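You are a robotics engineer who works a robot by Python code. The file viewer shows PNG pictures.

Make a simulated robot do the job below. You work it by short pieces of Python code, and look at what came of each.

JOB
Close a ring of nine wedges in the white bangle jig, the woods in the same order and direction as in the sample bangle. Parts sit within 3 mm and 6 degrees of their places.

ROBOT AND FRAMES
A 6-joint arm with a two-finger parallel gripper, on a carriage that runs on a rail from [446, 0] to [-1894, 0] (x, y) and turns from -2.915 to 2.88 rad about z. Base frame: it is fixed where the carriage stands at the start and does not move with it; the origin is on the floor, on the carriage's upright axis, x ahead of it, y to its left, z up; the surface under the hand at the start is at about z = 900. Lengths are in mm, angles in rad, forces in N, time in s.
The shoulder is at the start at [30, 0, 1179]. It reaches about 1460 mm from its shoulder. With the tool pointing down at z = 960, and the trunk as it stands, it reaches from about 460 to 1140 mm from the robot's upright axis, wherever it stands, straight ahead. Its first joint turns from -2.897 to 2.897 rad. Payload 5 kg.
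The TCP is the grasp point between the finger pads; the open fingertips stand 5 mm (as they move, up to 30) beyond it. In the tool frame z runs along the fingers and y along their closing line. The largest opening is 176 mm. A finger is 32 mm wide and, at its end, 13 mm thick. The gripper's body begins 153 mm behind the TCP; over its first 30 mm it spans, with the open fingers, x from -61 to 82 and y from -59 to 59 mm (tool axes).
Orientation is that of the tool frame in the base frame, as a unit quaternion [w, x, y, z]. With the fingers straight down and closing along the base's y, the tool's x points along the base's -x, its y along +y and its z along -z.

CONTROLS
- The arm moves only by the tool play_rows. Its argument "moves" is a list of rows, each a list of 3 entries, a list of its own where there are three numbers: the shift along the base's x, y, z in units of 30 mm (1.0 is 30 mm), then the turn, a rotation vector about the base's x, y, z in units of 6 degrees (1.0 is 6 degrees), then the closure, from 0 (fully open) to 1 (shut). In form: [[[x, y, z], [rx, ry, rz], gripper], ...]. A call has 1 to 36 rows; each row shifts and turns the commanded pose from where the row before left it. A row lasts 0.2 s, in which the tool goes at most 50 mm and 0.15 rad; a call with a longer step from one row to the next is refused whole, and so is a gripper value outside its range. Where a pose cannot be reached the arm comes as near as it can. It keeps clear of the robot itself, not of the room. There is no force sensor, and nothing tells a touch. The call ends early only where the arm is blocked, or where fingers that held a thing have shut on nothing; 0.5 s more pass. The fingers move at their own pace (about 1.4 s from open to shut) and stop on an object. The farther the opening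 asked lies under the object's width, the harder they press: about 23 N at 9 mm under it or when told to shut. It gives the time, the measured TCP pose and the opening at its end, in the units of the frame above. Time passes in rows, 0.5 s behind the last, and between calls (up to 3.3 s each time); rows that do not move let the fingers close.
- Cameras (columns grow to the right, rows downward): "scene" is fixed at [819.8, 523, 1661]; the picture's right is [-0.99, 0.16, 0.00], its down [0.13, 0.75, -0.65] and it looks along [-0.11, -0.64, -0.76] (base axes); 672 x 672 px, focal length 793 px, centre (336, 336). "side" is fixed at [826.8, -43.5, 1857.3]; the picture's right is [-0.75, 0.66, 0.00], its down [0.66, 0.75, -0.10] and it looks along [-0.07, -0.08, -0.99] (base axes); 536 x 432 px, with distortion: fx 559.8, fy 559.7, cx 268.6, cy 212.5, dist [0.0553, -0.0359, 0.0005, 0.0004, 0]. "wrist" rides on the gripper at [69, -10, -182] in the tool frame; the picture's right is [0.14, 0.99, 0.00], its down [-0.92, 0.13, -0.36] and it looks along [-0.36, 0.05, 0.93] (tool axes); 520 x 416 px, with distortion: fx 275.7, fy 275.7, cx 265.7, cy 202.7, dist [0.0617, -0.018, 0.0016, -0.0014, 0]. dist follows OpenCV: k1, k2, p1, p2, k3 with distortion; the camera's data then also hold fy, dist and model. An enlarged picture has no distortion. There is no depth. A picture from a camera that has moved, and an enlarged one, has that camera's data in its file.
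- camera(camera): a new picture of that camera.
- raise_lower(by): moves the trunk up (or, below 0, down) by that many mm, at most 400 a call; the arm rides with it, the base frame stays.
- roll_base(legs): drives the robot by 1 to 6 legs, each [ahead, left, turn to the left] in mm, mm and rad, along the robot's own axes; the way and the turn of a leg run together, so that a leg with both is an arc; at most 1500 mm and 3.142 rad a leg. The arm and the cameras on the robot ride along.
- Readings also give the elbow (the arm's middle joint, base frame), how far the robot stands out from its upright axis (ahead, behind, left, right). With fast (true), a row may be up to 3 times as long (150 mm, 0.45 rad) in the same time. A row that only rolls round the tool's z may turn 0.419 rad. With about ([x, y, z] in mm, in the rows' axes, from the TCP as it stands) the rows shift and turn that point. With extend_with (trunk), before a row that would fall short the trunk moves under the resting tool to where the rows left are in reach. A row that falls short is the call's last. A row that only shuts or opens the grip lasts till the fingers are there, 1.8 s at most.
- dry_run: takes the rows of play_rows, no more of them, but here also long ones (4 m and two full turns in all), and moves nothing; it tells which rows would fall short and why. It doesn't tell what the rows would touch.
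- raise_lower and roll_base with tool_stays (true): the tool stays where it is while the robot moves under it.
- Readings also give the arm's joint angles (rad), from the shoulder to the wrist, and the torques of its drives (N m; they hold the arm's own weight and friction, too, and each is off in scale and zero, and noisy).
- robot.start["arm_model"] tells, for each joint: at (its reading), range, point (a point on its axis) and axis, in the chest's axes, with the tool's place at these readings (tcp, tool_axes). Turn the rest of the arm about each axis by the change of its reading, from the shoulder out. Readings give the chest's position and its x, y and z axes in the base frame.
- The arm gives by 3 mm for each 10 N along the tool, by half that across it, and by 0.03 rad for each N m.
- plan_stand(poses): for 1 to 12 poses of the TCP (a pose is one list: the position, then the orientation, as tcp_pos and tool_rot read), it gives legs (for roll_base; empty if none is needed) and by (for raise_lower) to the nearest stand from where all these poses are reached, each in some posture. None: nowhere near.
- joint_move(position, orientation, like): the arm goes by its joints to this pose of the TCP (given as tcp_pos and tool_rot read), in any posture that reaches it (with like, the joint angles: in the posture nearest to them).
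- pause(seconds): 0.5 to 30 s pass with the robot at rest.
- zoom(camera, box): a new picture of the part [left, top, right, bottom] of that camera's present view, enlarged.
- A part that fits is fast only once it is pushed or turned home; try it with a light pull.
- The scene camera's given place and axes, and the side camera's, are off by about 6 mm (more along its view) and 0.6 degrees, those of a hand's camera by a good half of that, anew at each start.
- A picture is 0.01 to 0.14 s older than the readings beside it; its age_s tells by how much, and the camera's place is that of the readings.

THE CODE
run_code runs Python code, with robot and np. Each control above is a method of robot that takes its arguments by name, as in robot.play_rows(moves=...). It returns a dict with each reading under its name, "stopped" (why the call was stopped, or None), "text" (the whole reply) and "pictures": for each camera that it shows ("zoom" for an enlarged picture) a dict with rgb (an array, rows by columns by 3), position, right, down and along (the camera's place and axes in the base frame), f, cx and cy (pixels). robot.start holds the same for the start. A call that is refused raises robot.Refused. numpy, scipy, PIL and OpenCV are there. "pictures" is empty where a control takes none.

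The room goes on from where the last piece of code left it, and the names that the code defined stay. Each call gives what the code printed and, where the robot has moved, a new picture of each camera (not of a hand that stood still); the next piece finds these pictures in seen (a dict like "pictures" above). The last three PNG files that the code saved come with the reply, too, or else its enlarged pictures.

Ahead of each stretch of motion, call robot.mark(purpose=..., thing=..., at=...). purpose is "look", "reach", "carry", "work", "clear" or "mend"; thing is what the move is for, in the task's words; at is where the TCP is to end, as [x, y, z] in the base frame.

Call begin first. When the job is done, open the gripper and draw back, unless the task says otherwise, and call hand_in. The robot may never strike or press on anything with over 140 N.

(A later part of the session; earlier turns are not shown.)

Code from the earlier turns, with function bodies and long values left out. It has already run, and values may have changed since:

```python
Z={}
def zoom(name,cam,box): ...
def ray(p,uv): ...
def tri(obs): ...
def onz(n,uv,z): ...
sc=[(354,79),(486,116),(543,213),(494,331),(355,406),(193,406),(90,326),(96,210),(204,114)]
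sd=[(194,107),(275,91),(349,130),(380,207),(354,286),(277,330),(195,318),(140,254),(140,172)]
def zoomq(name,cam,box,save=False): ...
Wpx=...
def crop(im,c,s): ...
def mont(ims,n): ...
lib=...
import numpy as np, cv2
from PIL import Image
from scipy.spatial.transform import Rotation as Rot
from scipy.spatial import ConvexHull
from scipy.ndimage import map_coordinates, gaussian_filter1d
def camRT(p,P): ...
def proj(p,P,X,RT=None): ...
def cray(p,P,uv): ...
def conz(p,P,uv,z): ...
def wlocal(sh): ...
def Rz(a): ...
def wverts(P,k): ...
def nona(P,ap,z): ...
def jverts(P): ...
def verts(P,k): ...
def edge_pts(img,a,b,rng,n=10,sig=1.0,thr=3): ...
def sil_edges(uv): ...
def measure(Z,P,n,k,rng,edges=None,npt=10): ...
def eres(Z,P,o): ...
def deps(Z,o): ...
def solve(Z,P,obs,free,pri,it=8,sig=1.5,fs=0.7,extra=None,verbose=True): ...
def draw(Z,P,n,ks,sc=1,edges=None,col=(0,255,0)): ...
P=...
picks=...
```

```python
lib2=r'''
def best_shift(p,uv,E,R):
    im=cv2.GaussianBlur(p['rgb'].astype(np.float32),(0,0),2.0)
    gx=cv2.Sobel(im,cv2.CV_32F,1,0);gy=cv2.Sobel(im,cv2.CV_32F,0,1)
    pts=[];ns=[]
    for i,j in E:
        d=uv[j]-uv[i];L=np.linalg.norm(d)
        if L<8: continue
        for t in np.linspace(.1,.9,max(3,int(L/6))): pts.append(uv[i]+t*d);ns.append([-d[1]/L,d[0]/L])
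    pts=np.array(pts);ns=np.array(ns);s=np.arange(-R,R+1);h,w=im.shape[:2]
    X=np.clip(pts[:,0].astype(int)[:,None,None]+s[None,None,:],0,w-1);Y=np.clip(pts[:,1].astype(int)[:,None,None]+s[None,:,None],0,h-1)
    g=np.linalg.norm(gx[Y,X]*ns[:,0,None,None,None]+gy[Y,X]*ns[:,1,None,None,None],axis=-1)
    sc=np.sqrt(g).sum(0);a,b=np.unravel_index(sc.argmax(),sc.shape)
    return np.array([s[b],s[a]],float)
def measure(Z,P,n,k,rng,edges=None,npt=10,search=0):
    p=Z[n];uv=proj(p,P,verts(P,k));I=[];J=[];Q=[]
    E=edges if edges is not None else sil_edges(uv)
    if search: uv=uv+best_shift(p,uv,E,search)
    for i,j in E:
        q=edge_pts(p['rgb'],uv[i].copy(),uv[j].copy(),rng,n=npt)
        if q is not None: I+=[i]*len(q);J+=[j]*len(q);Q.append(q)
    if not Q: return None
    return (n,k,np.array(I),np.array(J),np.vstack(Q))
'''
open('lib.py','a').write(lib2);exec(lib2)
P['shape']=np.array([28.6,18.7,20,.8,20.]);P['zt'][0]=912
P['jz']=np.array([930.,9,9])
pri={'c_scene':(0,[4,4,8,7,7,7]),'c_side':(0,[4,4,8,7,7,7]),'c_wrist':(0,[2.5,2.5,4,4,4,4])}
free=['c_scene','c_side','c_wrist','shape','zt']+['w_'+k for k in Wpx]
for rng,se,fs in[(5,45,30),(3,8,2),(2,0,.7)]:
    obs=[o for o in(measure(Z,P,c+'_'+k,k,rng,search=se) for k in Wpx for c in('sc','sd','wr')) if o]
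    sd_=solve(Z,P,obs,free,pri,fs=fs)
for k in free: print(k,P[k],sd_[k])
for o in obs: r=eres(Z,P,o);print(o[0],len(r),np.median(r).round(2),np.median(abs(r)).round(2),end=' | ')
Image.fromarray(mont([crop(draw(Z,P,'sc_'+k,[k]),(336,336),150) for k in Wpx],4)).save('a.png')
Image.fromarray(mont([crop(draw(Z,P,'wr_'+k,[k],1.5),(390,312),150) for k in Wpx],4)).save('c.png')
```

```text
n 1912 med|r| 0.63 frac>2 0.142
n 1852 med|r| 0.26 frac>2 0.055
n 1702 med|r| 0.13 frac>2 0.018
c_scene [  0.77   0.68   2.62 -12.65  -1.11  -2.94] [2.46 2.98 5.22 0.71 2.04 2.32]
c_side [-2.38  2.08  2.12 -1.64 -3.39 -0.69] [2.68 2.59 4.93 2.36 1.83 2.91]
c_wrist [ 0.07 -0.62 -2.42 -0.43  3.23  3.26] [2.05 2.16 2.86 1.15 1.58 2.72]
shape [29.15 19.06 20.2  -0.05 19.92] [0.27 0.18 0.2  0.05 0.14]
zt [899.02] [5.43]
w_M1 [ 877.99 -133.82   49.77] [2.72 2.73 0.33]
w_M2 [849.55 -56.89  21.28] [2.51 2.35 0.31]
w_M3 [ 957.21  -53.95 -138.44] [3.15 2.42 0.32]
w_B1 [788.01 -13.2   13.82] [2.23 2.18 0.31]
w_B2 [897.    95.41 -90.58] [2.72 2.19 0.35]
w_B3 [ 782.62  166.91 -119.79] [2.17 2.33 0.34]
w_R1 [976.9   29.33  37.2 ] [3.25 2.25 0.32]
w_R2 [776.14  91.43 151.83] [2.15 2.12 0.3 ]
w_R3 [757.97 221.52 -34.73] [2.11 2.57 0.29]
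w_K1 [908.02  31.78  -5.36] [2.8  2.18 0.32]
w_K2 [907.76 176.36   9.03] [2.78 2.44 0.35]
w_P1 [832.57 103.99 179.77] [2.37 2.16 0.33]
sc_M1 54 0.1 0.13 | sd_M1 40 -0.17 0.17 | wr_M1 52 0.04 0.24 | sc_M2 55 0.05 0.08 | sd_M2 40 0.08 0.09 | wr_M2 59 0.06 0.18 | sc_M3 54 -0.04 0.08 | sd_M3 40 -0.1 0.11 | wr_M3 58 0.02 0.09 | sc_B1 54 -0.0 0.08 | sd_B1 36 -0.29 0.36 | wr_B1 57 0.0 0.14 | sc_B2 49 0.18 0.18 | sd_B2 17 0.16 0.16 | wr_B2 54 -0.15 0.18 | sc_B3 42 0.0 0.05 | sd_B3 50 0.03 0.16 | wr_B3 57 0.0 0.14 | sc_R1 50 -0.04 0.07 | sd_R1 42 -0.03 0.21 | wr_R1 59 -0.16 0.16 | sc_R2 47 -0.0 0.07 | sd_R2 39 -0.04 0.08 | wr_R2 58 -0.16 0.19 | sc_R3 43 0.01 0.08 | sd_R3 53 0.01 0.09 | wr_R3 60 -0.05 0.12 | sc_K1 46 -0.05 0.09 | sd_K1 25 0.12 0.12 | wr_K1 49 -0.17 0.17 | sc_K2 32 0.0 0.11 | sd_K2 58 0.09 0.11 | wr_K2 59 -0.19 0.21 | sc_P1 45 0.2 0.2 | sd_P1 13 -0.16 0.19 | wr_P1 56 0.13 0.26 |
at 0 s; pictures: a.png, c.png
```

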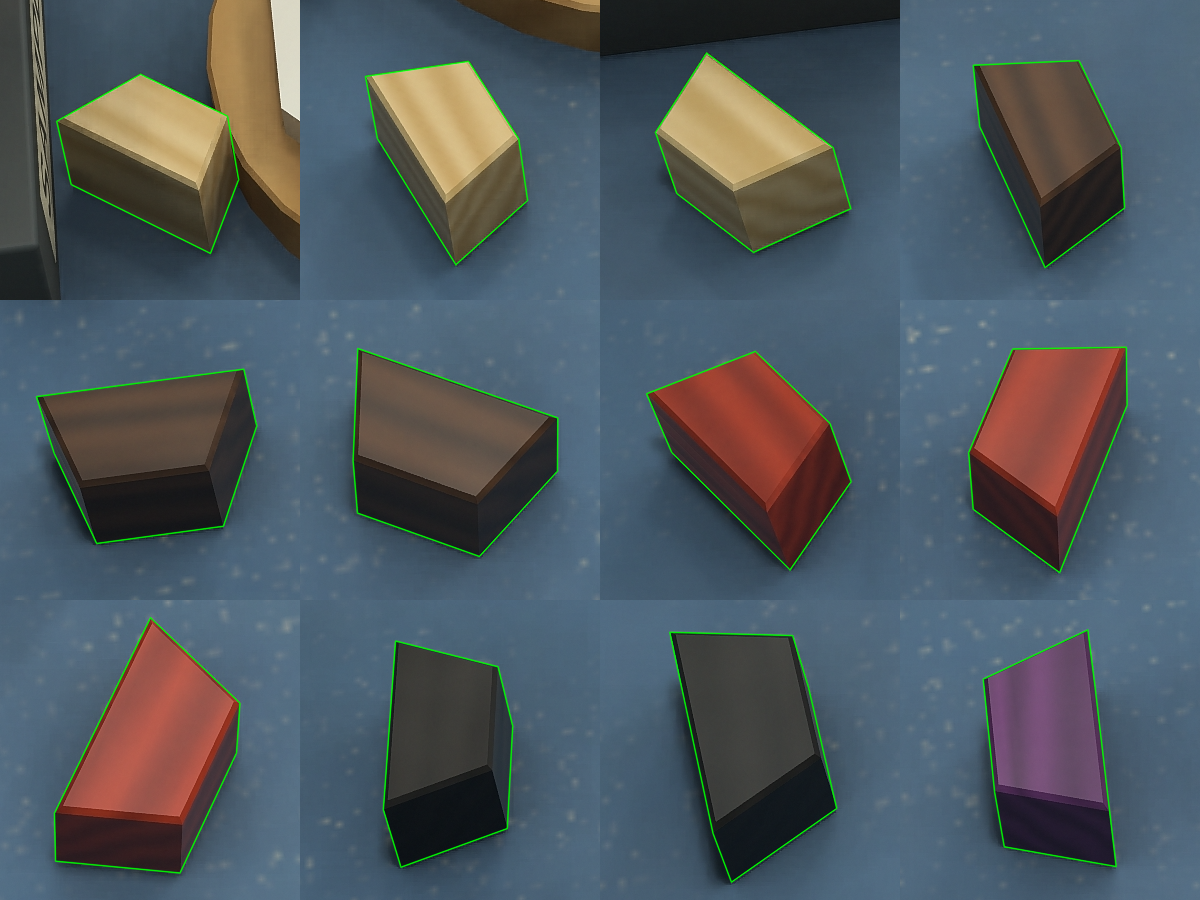

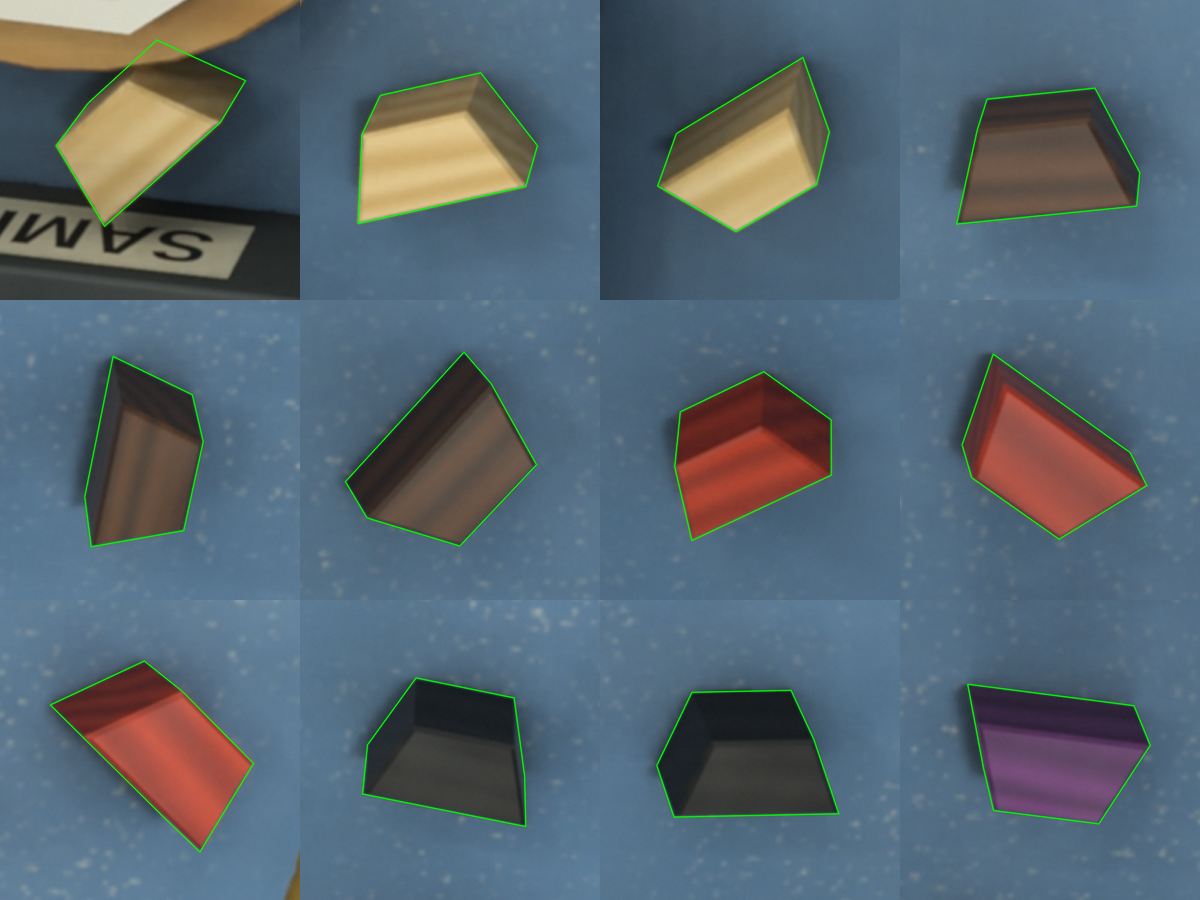

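```python
zoomq('sc_J','scene',[269-56,302-56,269+56,302+56])
zoomq('sd_J','side',[243-50,205-40,243+50,205+40])
zoomq('wr_J','wrist',[163-50,181-40,163+50,181+40])
def ctri(obs_):
    A=np.zeros((3,3));b=np.zeros(3);rs=[]
    for n,uv in obs_:
        o,d=cray(Z[n],P,uv);M=np.eye(3)-np.outer(d,d);A+=M;b+=M@o;rs.append((o,M))
    X=np.linalg.solve(A,b)
    return X,[round(float(np.linalg.norm(M@(X-o))),2) for o,M in rs]
sc=[(345,129),(483,166),(553,262),(522,376),(397,452),(237,450),(124,373),(114,259),(203,164)]
sd=[(176,81),(284,59),(382,113),(422,214),(387,320),(291,378),(181,361),(107,277),(105,166)]
X=np.array([ctri([('sc_jig',a),('sd_jig',b)])[0] for a,b in zip(sc,sd)]);c=X.mean(0)
print(X,c,np.linalg.norm((X-c)[:,:2],axis=1),np.degrees(np.arctan2(*(X-c)[:,[1,0]].T)))
print('pin',ctri([('sc_jig',(331,294)),('sd_jig',(259.5,218))]))
P['jig']=np.array([c[0],c[1],-1.]);P['jz']=np.array([c[2]-8,8,6.]);P['jd']=np.array([58.3,50.7,29,1.8,1.8])
Image.fromarray(draw(Z,P,'sc_J',['jig'],1.8)).save('a.png')
Image.fromarray(cv2.resize(Z['sc_J']['rgb'],None,fx=1.8,fy=1.8,interpolation=cv2.INTER_CUBIC)).save('b.png')
Image.fromarray(draw(Z,P,'sd_J',['jig'],2)).save('c.png')
```

```text
[[ 782.06 -217.06  920.5 ]
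 [ 744.53 -195.81  920.33]
 [ 730.1  -154.5   921.06]
 [ 744.59 -114.71  919.93]
 [ 781.91  -92.77  920.48]
 [ 824.45 -100.39  920.51]
 [ 852.29 -133.33  920.  ]
 [ 852.27 -176.84  919.72]
 [ 824.41 -210.15  919.81]] [ 792.96 -155.06  920.26] [62.95 63.29 62.86 62.99 63.27 63.09 63.18 63.19 63.44] [ -99.97 -139.92  179.49  140.16  100.05   60.06   20.11  -20.16  -60.28]
pin (array([ 792.94, -155.4 ,  917.83]), [0.04, 0.04])
at 0 s; pictures: a.png, b.png, c.png
```

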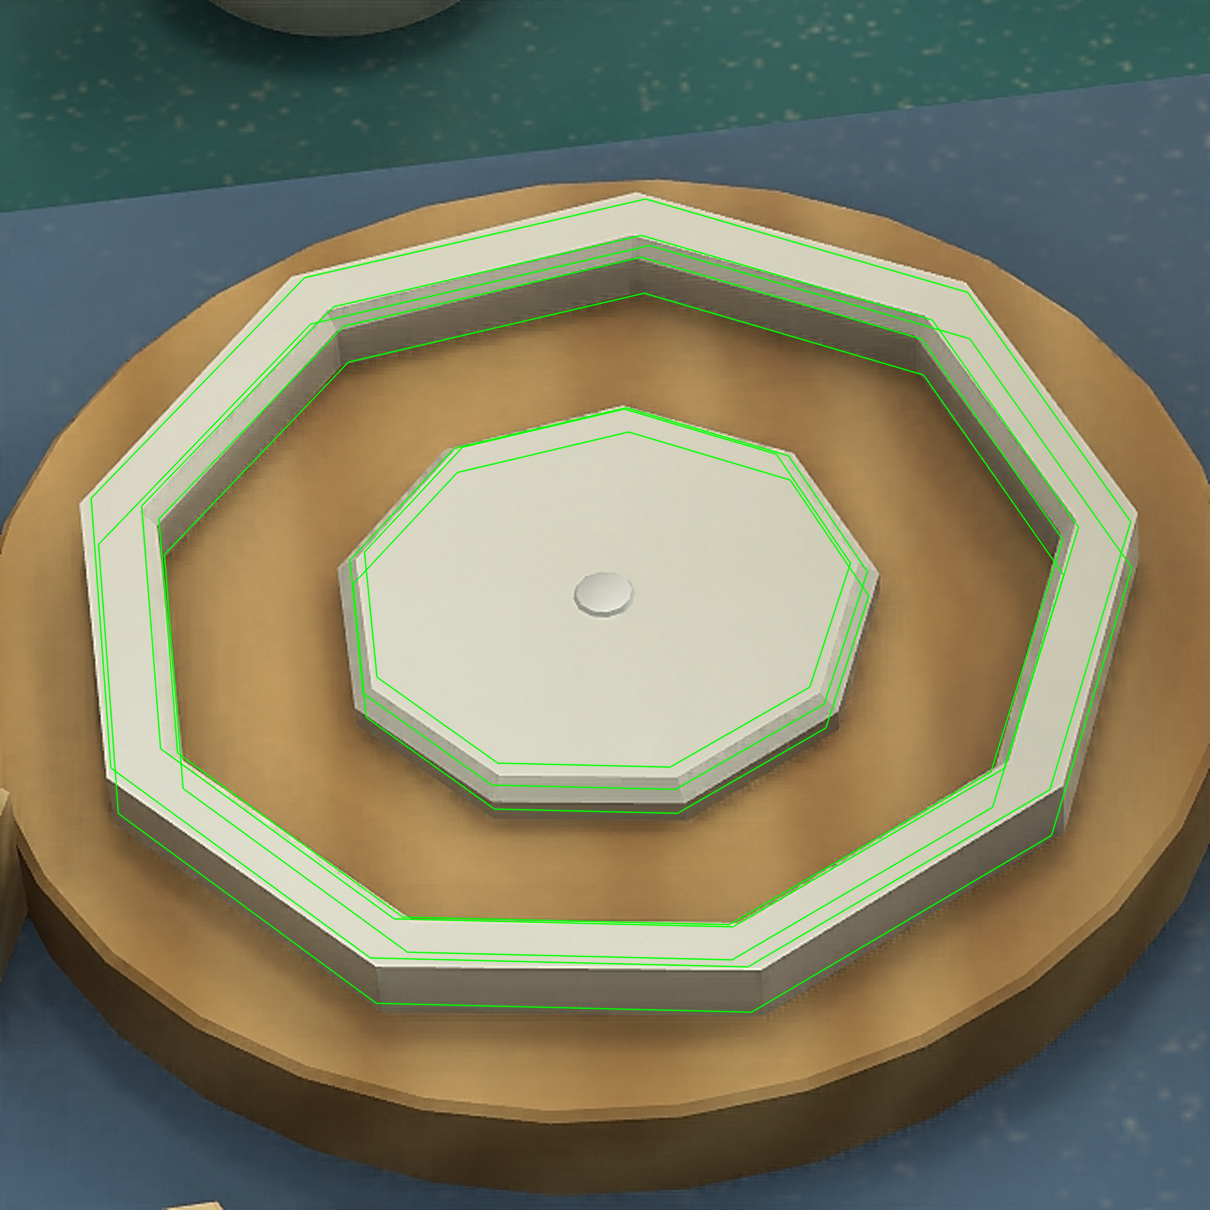

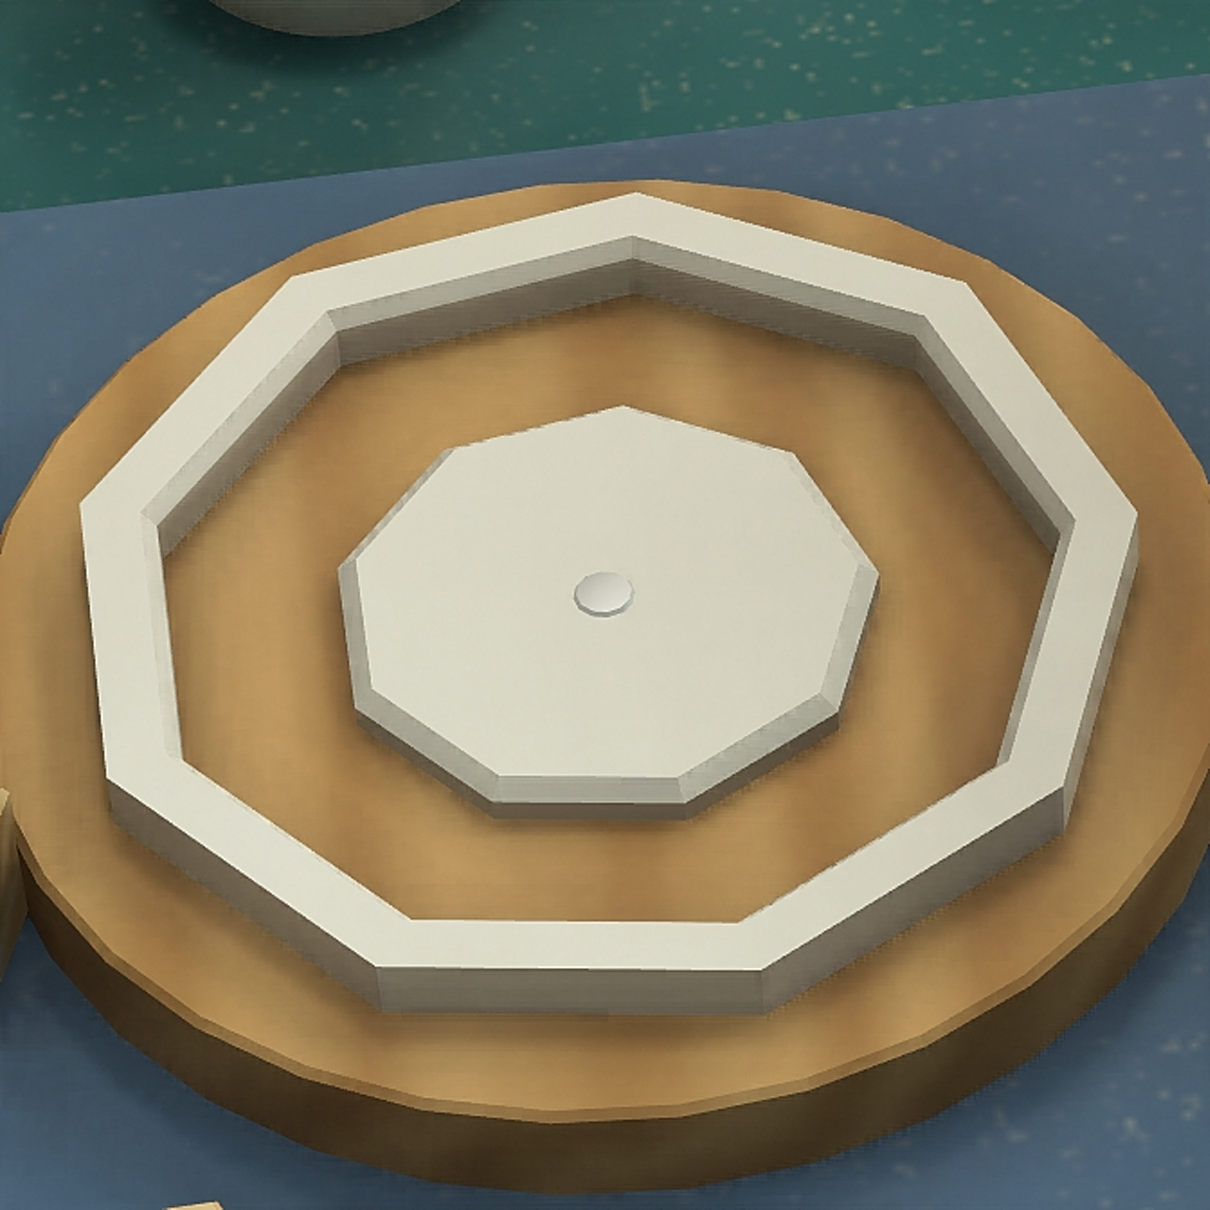

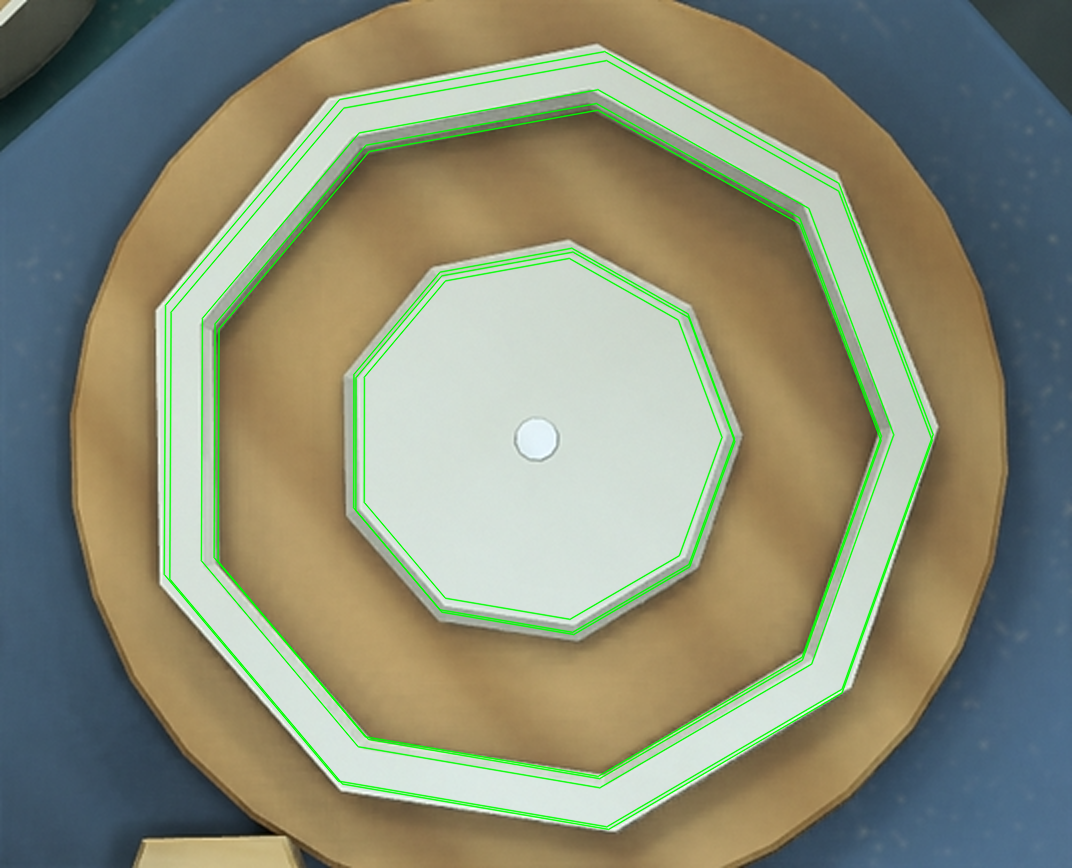

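```python
lib3=r'''
def jverts(P):
    zf,hf,hh=P['jz'];ao,ai,ah,c,cz,c2,cz2=P['jd']
    return np.vstack([nona(P,ao,zf+hf),nona(P,ao,zf),nona(P,ai+c,zf+hf),nona(P,ai,zf+hf-cz),nona(P,ai,zf),nona(P,ah-c2,zf+hh),nona(P,ah,zf+hh-cz2),nona(P,ah,zf)])
def jedges(p,P,rings=range(8)):
    R,t=camRT(p,P);V=jverts(P);E=[]
    for i in range(9):
        j=(i+1)%9;a=np.radians(P['jig'][2]+40+40*i);n=np.array([np.cos(a),np.sin(a),0]);up=np.array([0,0,1.])
        for r in rings:
            v=t-(V[r*9+i]+V[r*9+j])/2;v/=np.linalg.norm(v)
            vis={0:True,1:n@v>.3,2:((up-n)@v>.45) or ((up-n)@v<0),3:(up-n)@v>.45,4:-n@v>.3,5:((up+n)@v>.45) or ((up+n)@v<0),6:(up+n)@v>.45,7:n@v>.4}[r]
            if vis: E.append((r*9+i,r*9+j))
    return E
def wedges_vis(p,P,k,inner=True):
    V=verts(P,k);uv=proj(p,P,V);E=[(int(a),int(b)) for a,b in sil_edges(uv)];S={frozenset(e) for e in E}
    R,t=camRT(p,P);up=V[4]-V[0];up/=np.linalg.norm(up)
    if inner:
      for i in range(4):
        j=(i+1)%4;n=np.cross(V[j]-V[i],up);n/=np.linalg.norm(n);v=t-(V[4+i]+V[4+j])/2;v/=np.linalg.norm(v)
        if (n+up)@v>.9:
            for r in(1,2):
                if frozenset((r*4+i,r*4+j)) not in S: E.append((r*4+i,r*4+j))
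    return E
'''
open('lib.py','a').write(lib3);exec(lib3)
P['jig'][2]=0;P['jd']=np.array([59.3,50.7,30.3,1.6,1.6,2,2]);P['jz']=np.array([912.2,8,5.])
P['shape'][2:4]=[21,.9]
free=['c_scene','c_side','c_wrist','shape','zt','jig','jz','jd']+['w_'+k for k in Wpx]
for rng,fs in[(3,2),(2,.7),(1.5,.5)]:
    obs=[o for o in(measure(Z,P,c+'_'+k,k,1.5,edges=wedges_vis(Z[c+'_'+k],P,k,c=='sc')) for k in Wpx for c in('sc','sd','wr')) if o]
    obs+=[measure(Z,P,n,'jig',rng,edges=jedges(Z[n],P)) for n in('sc_J','sd_J','wr_J')]
    sd_=solve(Z,P,obs,free,pri,fs=fs)
for k in free: print(k,P[k],sd_[k])
Image.fromarray(draw(Z,P,'sc_J',['jig'],1.5,edges=jedges(Z['sc_J'],P))).save('a.png')
Image.fromarray(draw(Z,P,'wr_J',['jig'],2,edges=jedges(Z['wr_J'],P))).save('b.png')
Image.fromarray(np.hstack([crop(draw(Z,P,'sc_'+k,[k],3,edges=wedges_vis(Z['sc_'+k],P,k)),(1008,1008),350) for k in('M2','B3')])).save('c.png')
```

```text
n 3566 med|r| 0.12 frac>2 0.009
n 3583 med|r| 0.1 frac>2 0.0
n 3588 med|r| 0.1 frac>2 0.0
c_scene [  0.49   0.82   2.26 -12.63  -1.02  -3.06] [2.39 2.95 5.21 0.51 1.91 2.25]
c_side [-1.51  2.08  1.7  -1.47 -4.66 -0.37] [2.58 2.33 4.88 1.6  1.49 2.89]
c_wrist [-0.22 -0.55 -2.26 -0.21  3.21  3.15] [2.02 2.14 2.85 0.82 1.33 2.71]
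shape [29.22 19.15 21.08  0.88 19.97] [0.26 0.17 0.2  0.02 0.11]
zt [898.42] [5.38]
jig [ 793.19 -155.61    0.11] [2.33 2.72 0.19]
jz [911.66   7.98   5.  ] [5.28 0.11 0.12]
jd [59.36 50.68 30.42  1.74  2.03  2.24  2.04] [0.53 0.45 0.27 0.05 0.1  0.05 0.13]
w_M1 [ 878.3  -134.24   49.78] [2.69 2.63 0.3 ]
w_M2 [849.84 -57.24  21.25] [2.48 2.26 0.27]
w_M3 [ 957.61  -54.28 -138.45] [3.12 2.32 0.29]
w_B1 [788.21 -13.5   13.81] [2.2  2.1  0.27]
w_B2 [897.33  95.23 -90.65] [2.69 2.12 0.3 ]
w_B3 [ 782.84  166.81 -119.77] [2.14 2.27 0.29]
w_R1 [977.31  29.11  37.13] [3.22 2.16 0.26]
w_R2 [776.35  91.25 151.87] [2.12 2.05 0.26]
w_R3 [758.12 221.46 -34.58] [2.09 2.53 0.25]
w_K1 [908.36  31.55  -5.28] [2.77 2.1  0.27]
w_K2 [908.05 176.26   8.97] [2.75 2.38 0.26]
w_P1 [832.86 103.78 179.8 ] [2.34 2.1  0.26]
at 0 s; pictures: a.png, b.png, c.png
```

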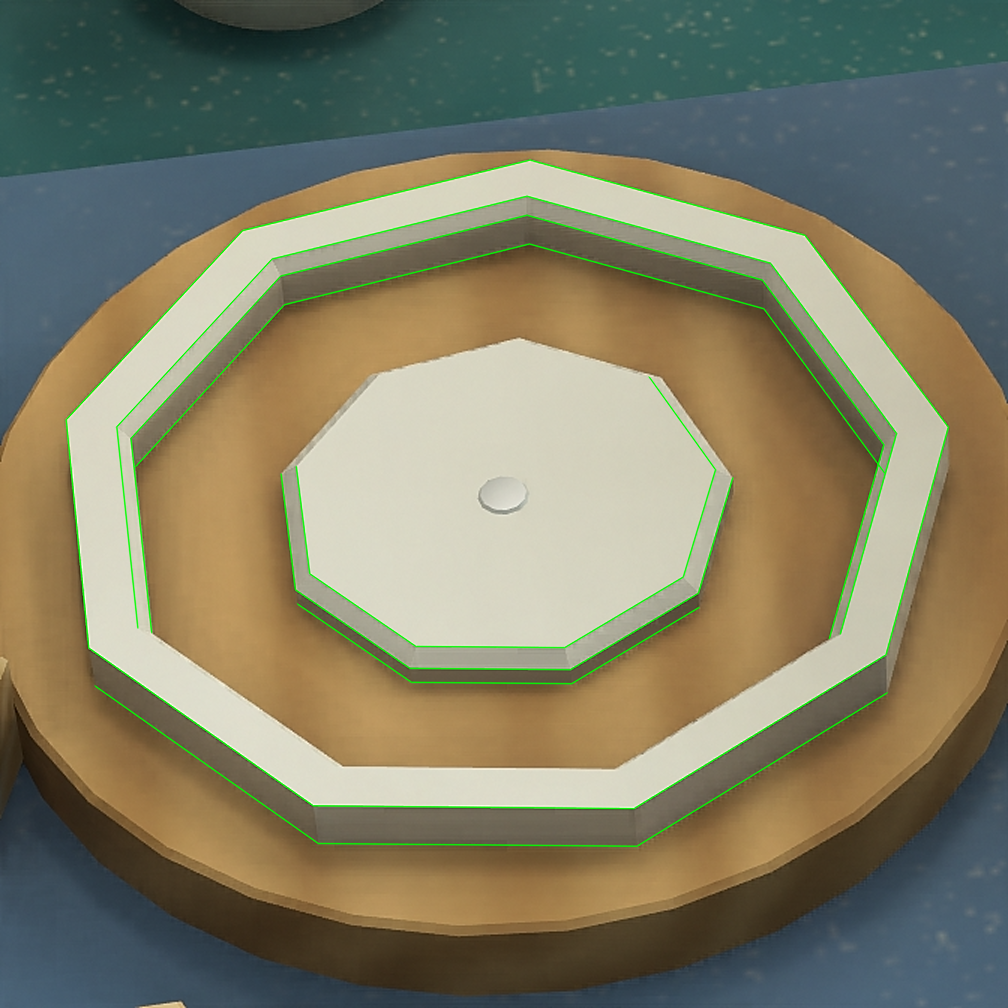

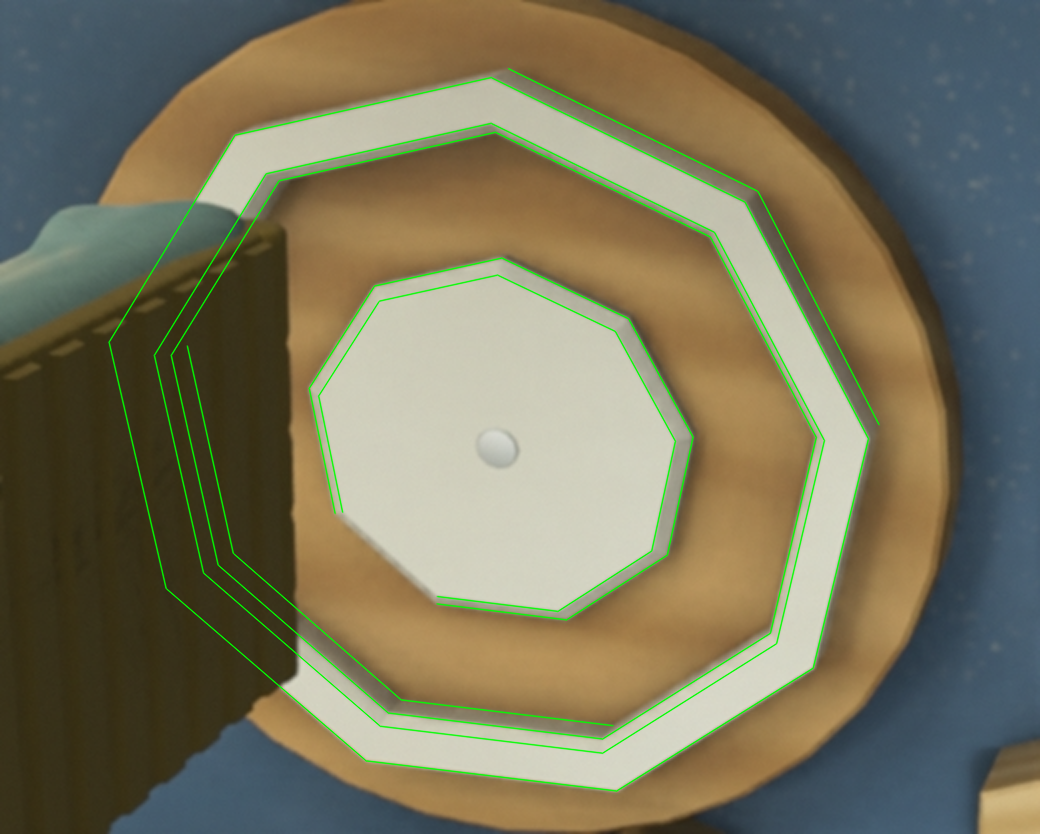

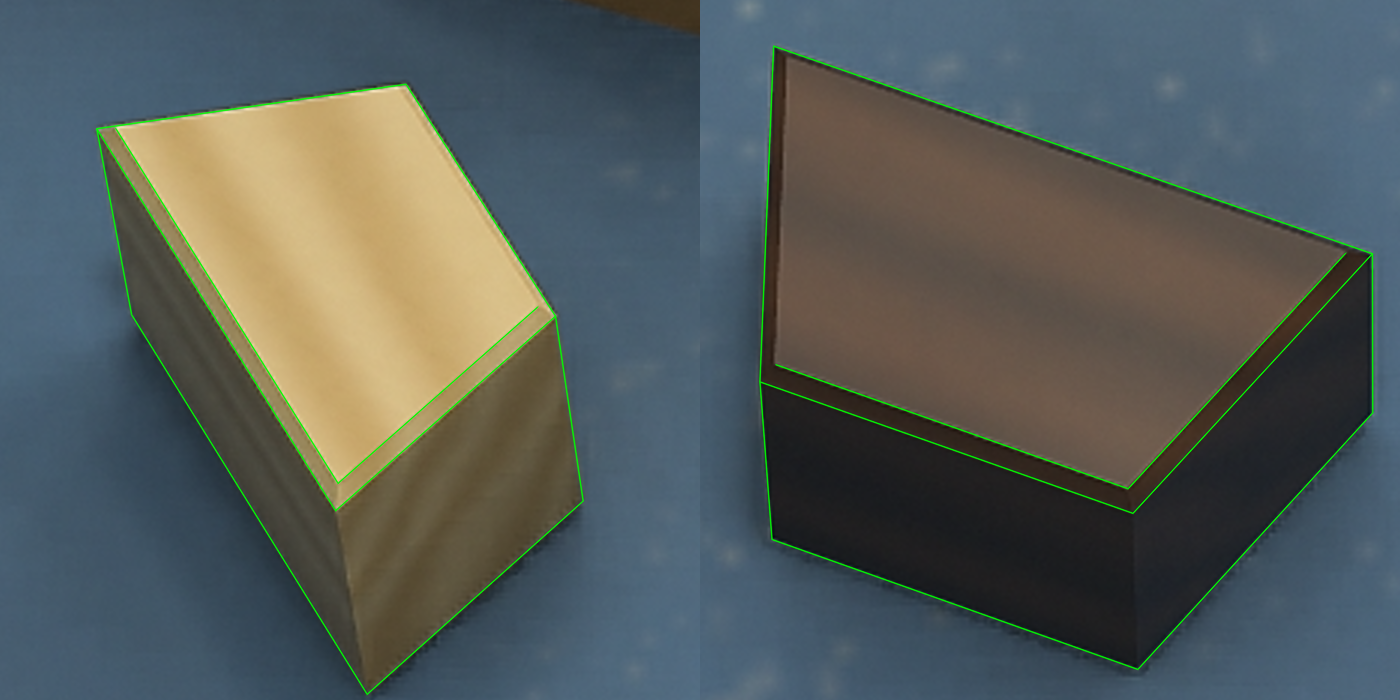

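```python
zoomq('sc_left','scene',[0,0,300,300],True)
zoomq('sd_left','side',[0,130,300,432],True)
zoomq('sc_fing','scene',[360,190,472,302],True)
# plinth corners (top)
for a,b in [((585,91),(279,18)),((605,470),(459,222)),((53,538),(249,405)),((75,149),(72,198))]:
    print(ctri([('sc_sample',a),('sd_sample',b)]))
print('bottom',conz(Z['sc_sample'],P,(628,565),897.6),conz(Z['sc_sample'],P,(91,632),897.6))
sc=[(354,79),(486,116),(543,213),(494,331),(355,406),(193,406),(90,326),(96,210),(204,114)]
sd=[(194,107),(275,91),(349,130),(380,207),(354,286),(277,330),(195,318),(140,254),(140,172)]
X=np.array([ctri([('sc_sample',a),('sd_sample',b)])[0] for a,b in zip(sc,sd)]);print(X,X.mean(0))
print('disc',[np.linalg.norm(conz(Z['sd_J'],P,(u/2,v/2),911)[:2]-P['jig'][:2]).round(1) for u,v in[(71,420),(1007,460),(270,828),(850,100)]])
print(wverts(P,'M1')[:4])
print('pin top',ctri([('sc_left',(108*2.24,90*2.24)),('sd_left',(0,0))]))
```

```text
(array([ 902.39, -217.27,  932.63]), [0.05, 0.05])
(array([901.56, -92.78, 934.22]), [0.45, 0.45])
(array([1025.35,  -93.35,  933.53]), [0.4, 0.4])
(array([1025.9 , -216.79,  933.06]), [0.23, 0.23])
bottom [901.98 -93.87 897.6 ] [1026.    -94.03  897.6 ]
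[[ 954.65 -207.82  954.67]
 [ 923.17 -189.31  955.52]
 [ 910.09 -154.32  956.5 ]
 [ 922.08 -119.57  956.02]
 [ 953.03 -100.83  957.28]
 [ 990.29 -108.83  954.89]
 [1013.94 -136.56  955.33]
 [1014.3  -174.03  954.5 ]
 [ 990.56 -201.64  954.75]] [ 963.57 -154.77  955.5 ]
disc [np.float64(74.2), np.float64(74.1), np.float64(73.9), np.float64(73.8)]
[[ 898.29 -138.61  898.42]
 [ 870.67 -115.25  898.42]
 [ 863.62 -134.37  898.42]
 [ 880.62 -148.74  898.42]]
pin top (array([ 985.06, -466.57, 1041.15]), [12.66, 12.66])
at 0 s; pictures: sc_left.png, sd_left.png, sc_fing.png
```

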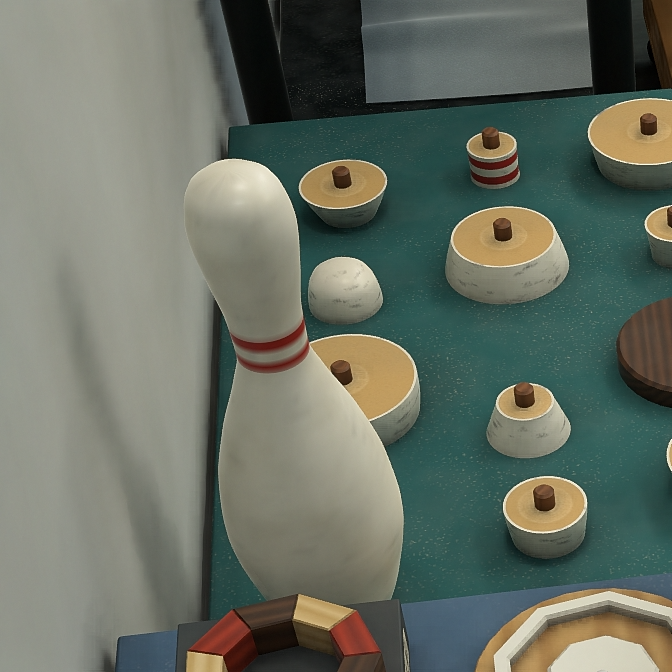

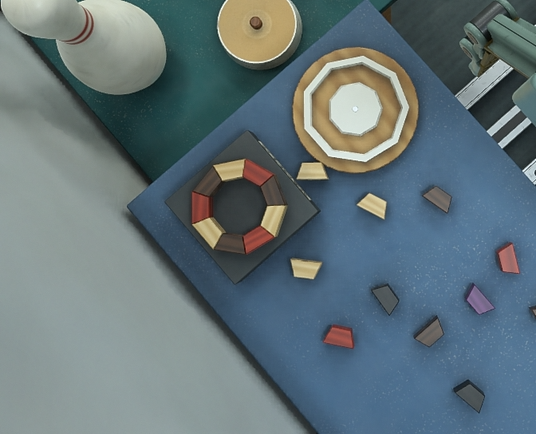

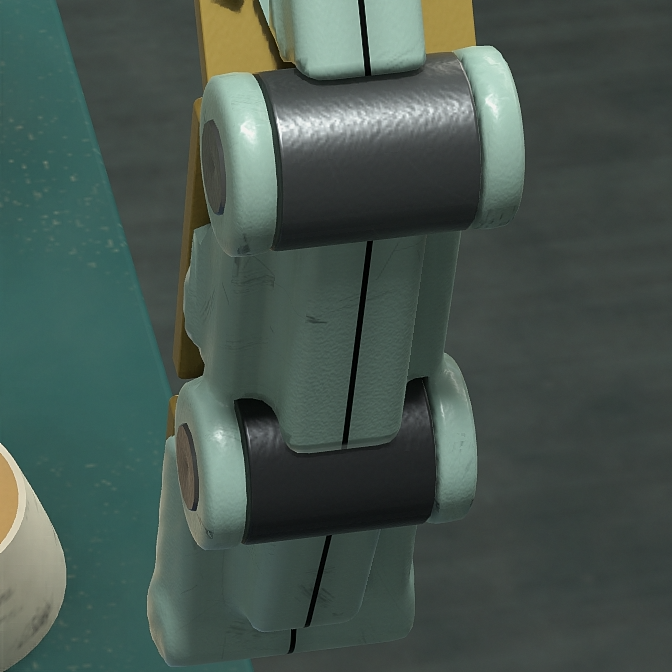

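```python
print('blue corner',conz(Z['sd_left'],P,(127,205),897.6),conz(Z['sc_left'],P,(118,637),897.6), conz(Z['sd_left'],P,(318,433),897.6))
print('green corner',ctri([('sd_grip',(0,0)),('sc_left',(228,128))]))
zoomq('sd_full','side',[0,0,536,432]);zoomq('sc_full','scene',[0,0,672,672])
def enh(im,lo,hi): return np.clip((im.astype(float)-lo)/(hi-lo)*255,0,255).astype(np.uint8)
Image.fromarray(cv2.resize(enh(Z['sd_full']['rgb'],40,170),None,fx=2,fy=2,interpolation=cv2.INTER_CUBIC)).save('a.png')
Image.fromarray(cv2.resize(enh(Z['sc_full']['rgb'],20,170),None,fx=1.5,fy=1.5,interpolation=cv2.INTER_CUBIC)).save('b.png')
Image.fromarray(cv2.resize(enh(Z['wr_full0']['rgb'],40,190),None,fx=2,fy=2,interpolation=cv2.INTER_CUBIC)).save('c.png')
```

```text
blue corner [1069.03 -249.72  897.6 ] [1070.68 -248.22  897.6 ] [1069.65   95.39  897.6 ]
green corner (array([ 827.92, -140.46, 1312.55]), [94.5, 94.5])
at 0 s; pictures: a.png, b.png, c.png
```

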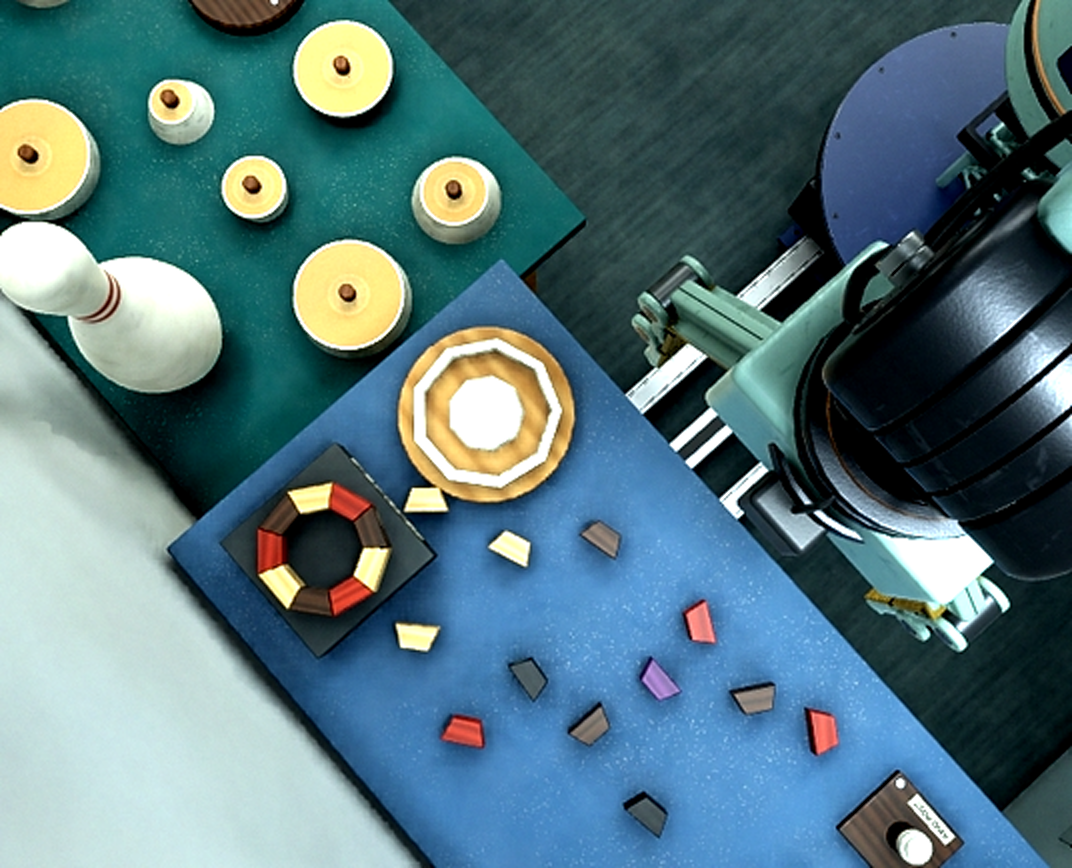

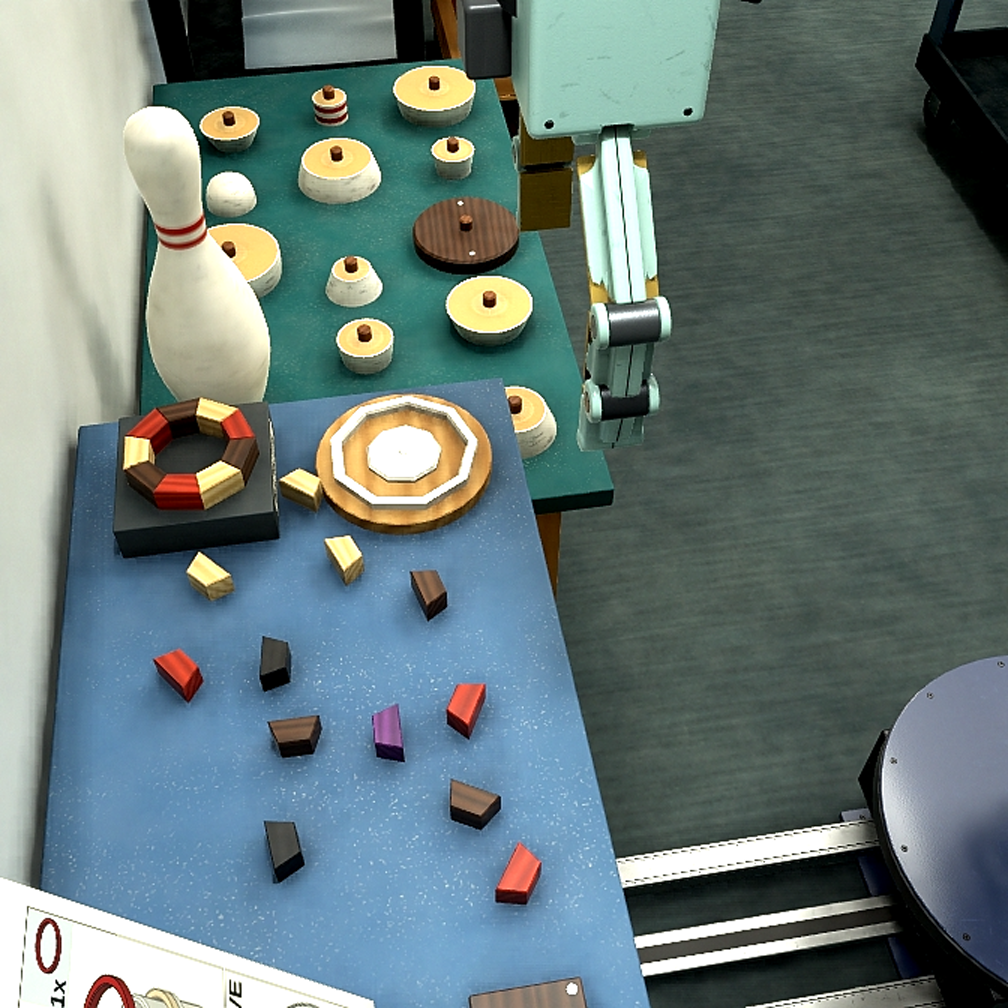

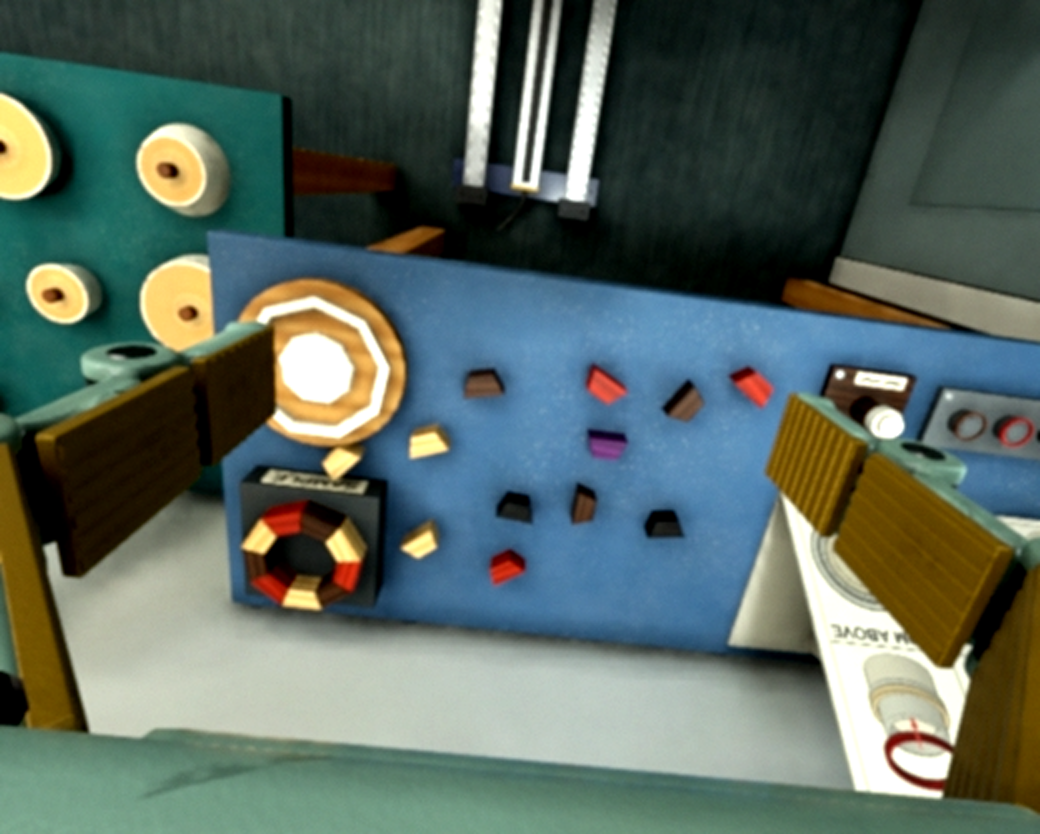

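```python
lib4=r'''
def ss(t):
    t=np.clip(t,0,1);return t*t*(3-2*t)
def trap(t,a=.25):
    t=np.clip(t,0,1);v=1/(1-a)
    return np.where(t<a,v*t*t/(2*a),np.where(t>1-a,1-v*(1-t)**2/(2*a),v*(t-a/2)))
def clo(w): return float(np.clip(1-w/176.,0,1))
def rows_from(poses,start):
    rows=[];q=np.array(start,float)
    for p in poses:
        d=np.array(p,float)-q
        rows.append([[float(v/30) for v in d[:3]],[0.,0.,float(d[3]/6)],clo(p[4])]);q=np.array(p,float)
    return rows
def line(a,b,v=40,w=8.2,nmin=1,gfrac=.7):
    a=np.array(a,float);b=np.array(b,float)
    n=max(nmin,int(np.ceil(max(np.linalg.norm((b-a)[:3])/v,abs(b[3]-a[3])/w)/.75)))
    out=[]
    for i in range(1,n+1):
        p=a+(b-a)*trap(i/n);p[4]=a[4]+(b[4]-a[4])*min(1,i/n/gfrac) if abs(b[4]-a[4])>40 else b[4];out.append(p)
    return out
def yaw_of(q):
    R=Rot.from_quat([q[1],q[2],q[3],q[0]]).as_matrix();return np.degrees(np.arctan2(-R[0,1],R[1,1])),R
LOG=[]
def play(poses):
    global CMD,ST,LAST
    r=robot.play_rows(moves=rows_from(poses,CMD));CMD=np.array(poses[-1],float);ST+=1;LAST=r
    y,R=yaw_of(r['tool_rot']);LOG.append(dict(st=ST,cmd=CMD.copy(),tcp=np.array(r['tcp_pos']),R=R,yaw=y,w=r['grip_width'],q=r['joint angles'],tq=r['joint torques'],chest=r['chest position']))
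    print('st',ST,'t',r['t'],'stopped',r['stopped'],'cmd',CMD,'tcp',r['tcp_pos'],'yaw',round(y,2),'zax',(R[:,2]*1000).round(1),'w',r['grip_width'],'out',r['stands out'][0],'tq',r['joint torques'])
    return r
'''
open('lib.py','a').write(lib4);exec(lib4)
s=robot.start;ST=0;CMD=np.array([693.2,14.6,1198.5,0,176.])
LOG.append(dict(st=0,cmd=CMD.copy(),tcp=np.array(s['tcp_pos']),R=yaw_of(s['tool_rot'])[1],yaw=0,w=s['grip_width'],q=s['joint angles'],tq=s['joint torques'],chest=s['chest position']))
OBS0=list(obs)
def m1_grasp(phi,o):
    V=wverts(P,'M1')[:4,:2];A,B,C,D=V
    c=np.array([np.cos(np.radians(phi)),np.sin(np.radians(phi))]);u=np.array([-c[1],c[0]])
    return D+c*((B-D)@c)/2+o*u,c,u
def m1_clear(G,c,u,w):
    pts=np.array([G+sg*c*(ww/2+t)+u*e for sg in(1,-1) for ww in(w,33) for t in np.linspace(0,13,8) for e in(-16,16)])
    a=np.radians(P['jig'][2]+40*np.arange(9));N=np.c_[np.cos(a),np.sin(a)]
    return (P['w_M1'][0]+23.7-pts[:,0].max()).round(1),(((pts-P['jig'][:2])@N.T).max(1).min()-P['jd'][0]).round(1)
for phi in(108,111,113,115,118):
    print(phi,[(o,m1_clear(*m1_grasp(phi,o),41)) for o in(3,4,5)])
G,c,u=m1_grasp(113,4);print(G)
tgt=[G[0]-12,G[1]+10,1060,23,41]
ps=line(CMD,tgt)
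print(robot.dry_run(moves=rows_from(ps+[[G[0],G[1],935,23,41]],CMD))['text'])
robot.mark(purpose='reach',thing='maple wedge between the jig and the sample',at=[float(G[0]),float(G[1]),940.])
r=play(ps);print(r['text'])
```

```text
108 [(3, (np.float64(4.1), np.float64(7.1))), (4, (np.float64(5.0), np.float64(6.2))), (5, (np.float64(6.0), np.float64(5.3)))]
111 [(3, (np.float64(3.5), np.float64(5.1))), (4, (np.float64(4.4), np.float64(4.1))), (5, (np.float64(5.4), np.float64(3.2)))]
113 [(3, (np.float64(3.1), np.float64(3.7))), (4, (np.float64(4.0), np.float64(2.8))), (5, (np.float64(5.0), np.float64(1.8)))]
115 [(3, (np.float64(2.7), np.float64(2.4))), (4, (np.float64(3.7), np.float64(1.4))), (5, (np.float64(4.6), np.float64(0.5)))]
118 [(3, (np.float64(2.2), np.float64(0.4))), (4, (np.float64(3.1), np.float64(-0.6))), (5, (np.float64(4.0), np.float64(-1.5)))]
[ 870.15 -134.33]
every row is in reach
st 1 t 2.4 stopped None cmd [ 858.15 -124.33 1060.     23.     41.  ] tcp [857.5, -126.8, 1060.7] yaw 22.73 zax [   -6.3     0.8 -1000. ] w 40.1 out 922.0 tq [-0.6, -62.67, -1.43, -19.66, -0.47, 0.22, -0.07]
t: 2.4
tcp_pos: [857.5, -126.8, 1060.7]
tool_rot: [-0.003, -0.197, 0.98, 0.001]
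grip_width: 40.1
joint angles: [0.152, 0.684, 0.0, 1.566, 0.002, 0.899, -0.552]
joint torques: [-0.6, -62.67, -1.43, -19.66, -0.47, 0.22, -0.07]
elbow: [470.4, -69.5, 1654.2]
joints allow a turn about the tool's z of: [3.491, -2.443]
trunk travel left (down, up): [-146.0, 204.0]
robot x, y, heading: [2.1, -2.7, 0.003]
stands out: [922.0, 2124.0, 351.0, 247.0]
chest position: [-0.5, -0.1, 1179.4]
chest axes: [[1.0, 0.0, 0.0001], [0.0, 1.0, 0.0], [-0.0001, 0.0, 1.0]]
at 2 s; pictures: scene, wrist, side
```

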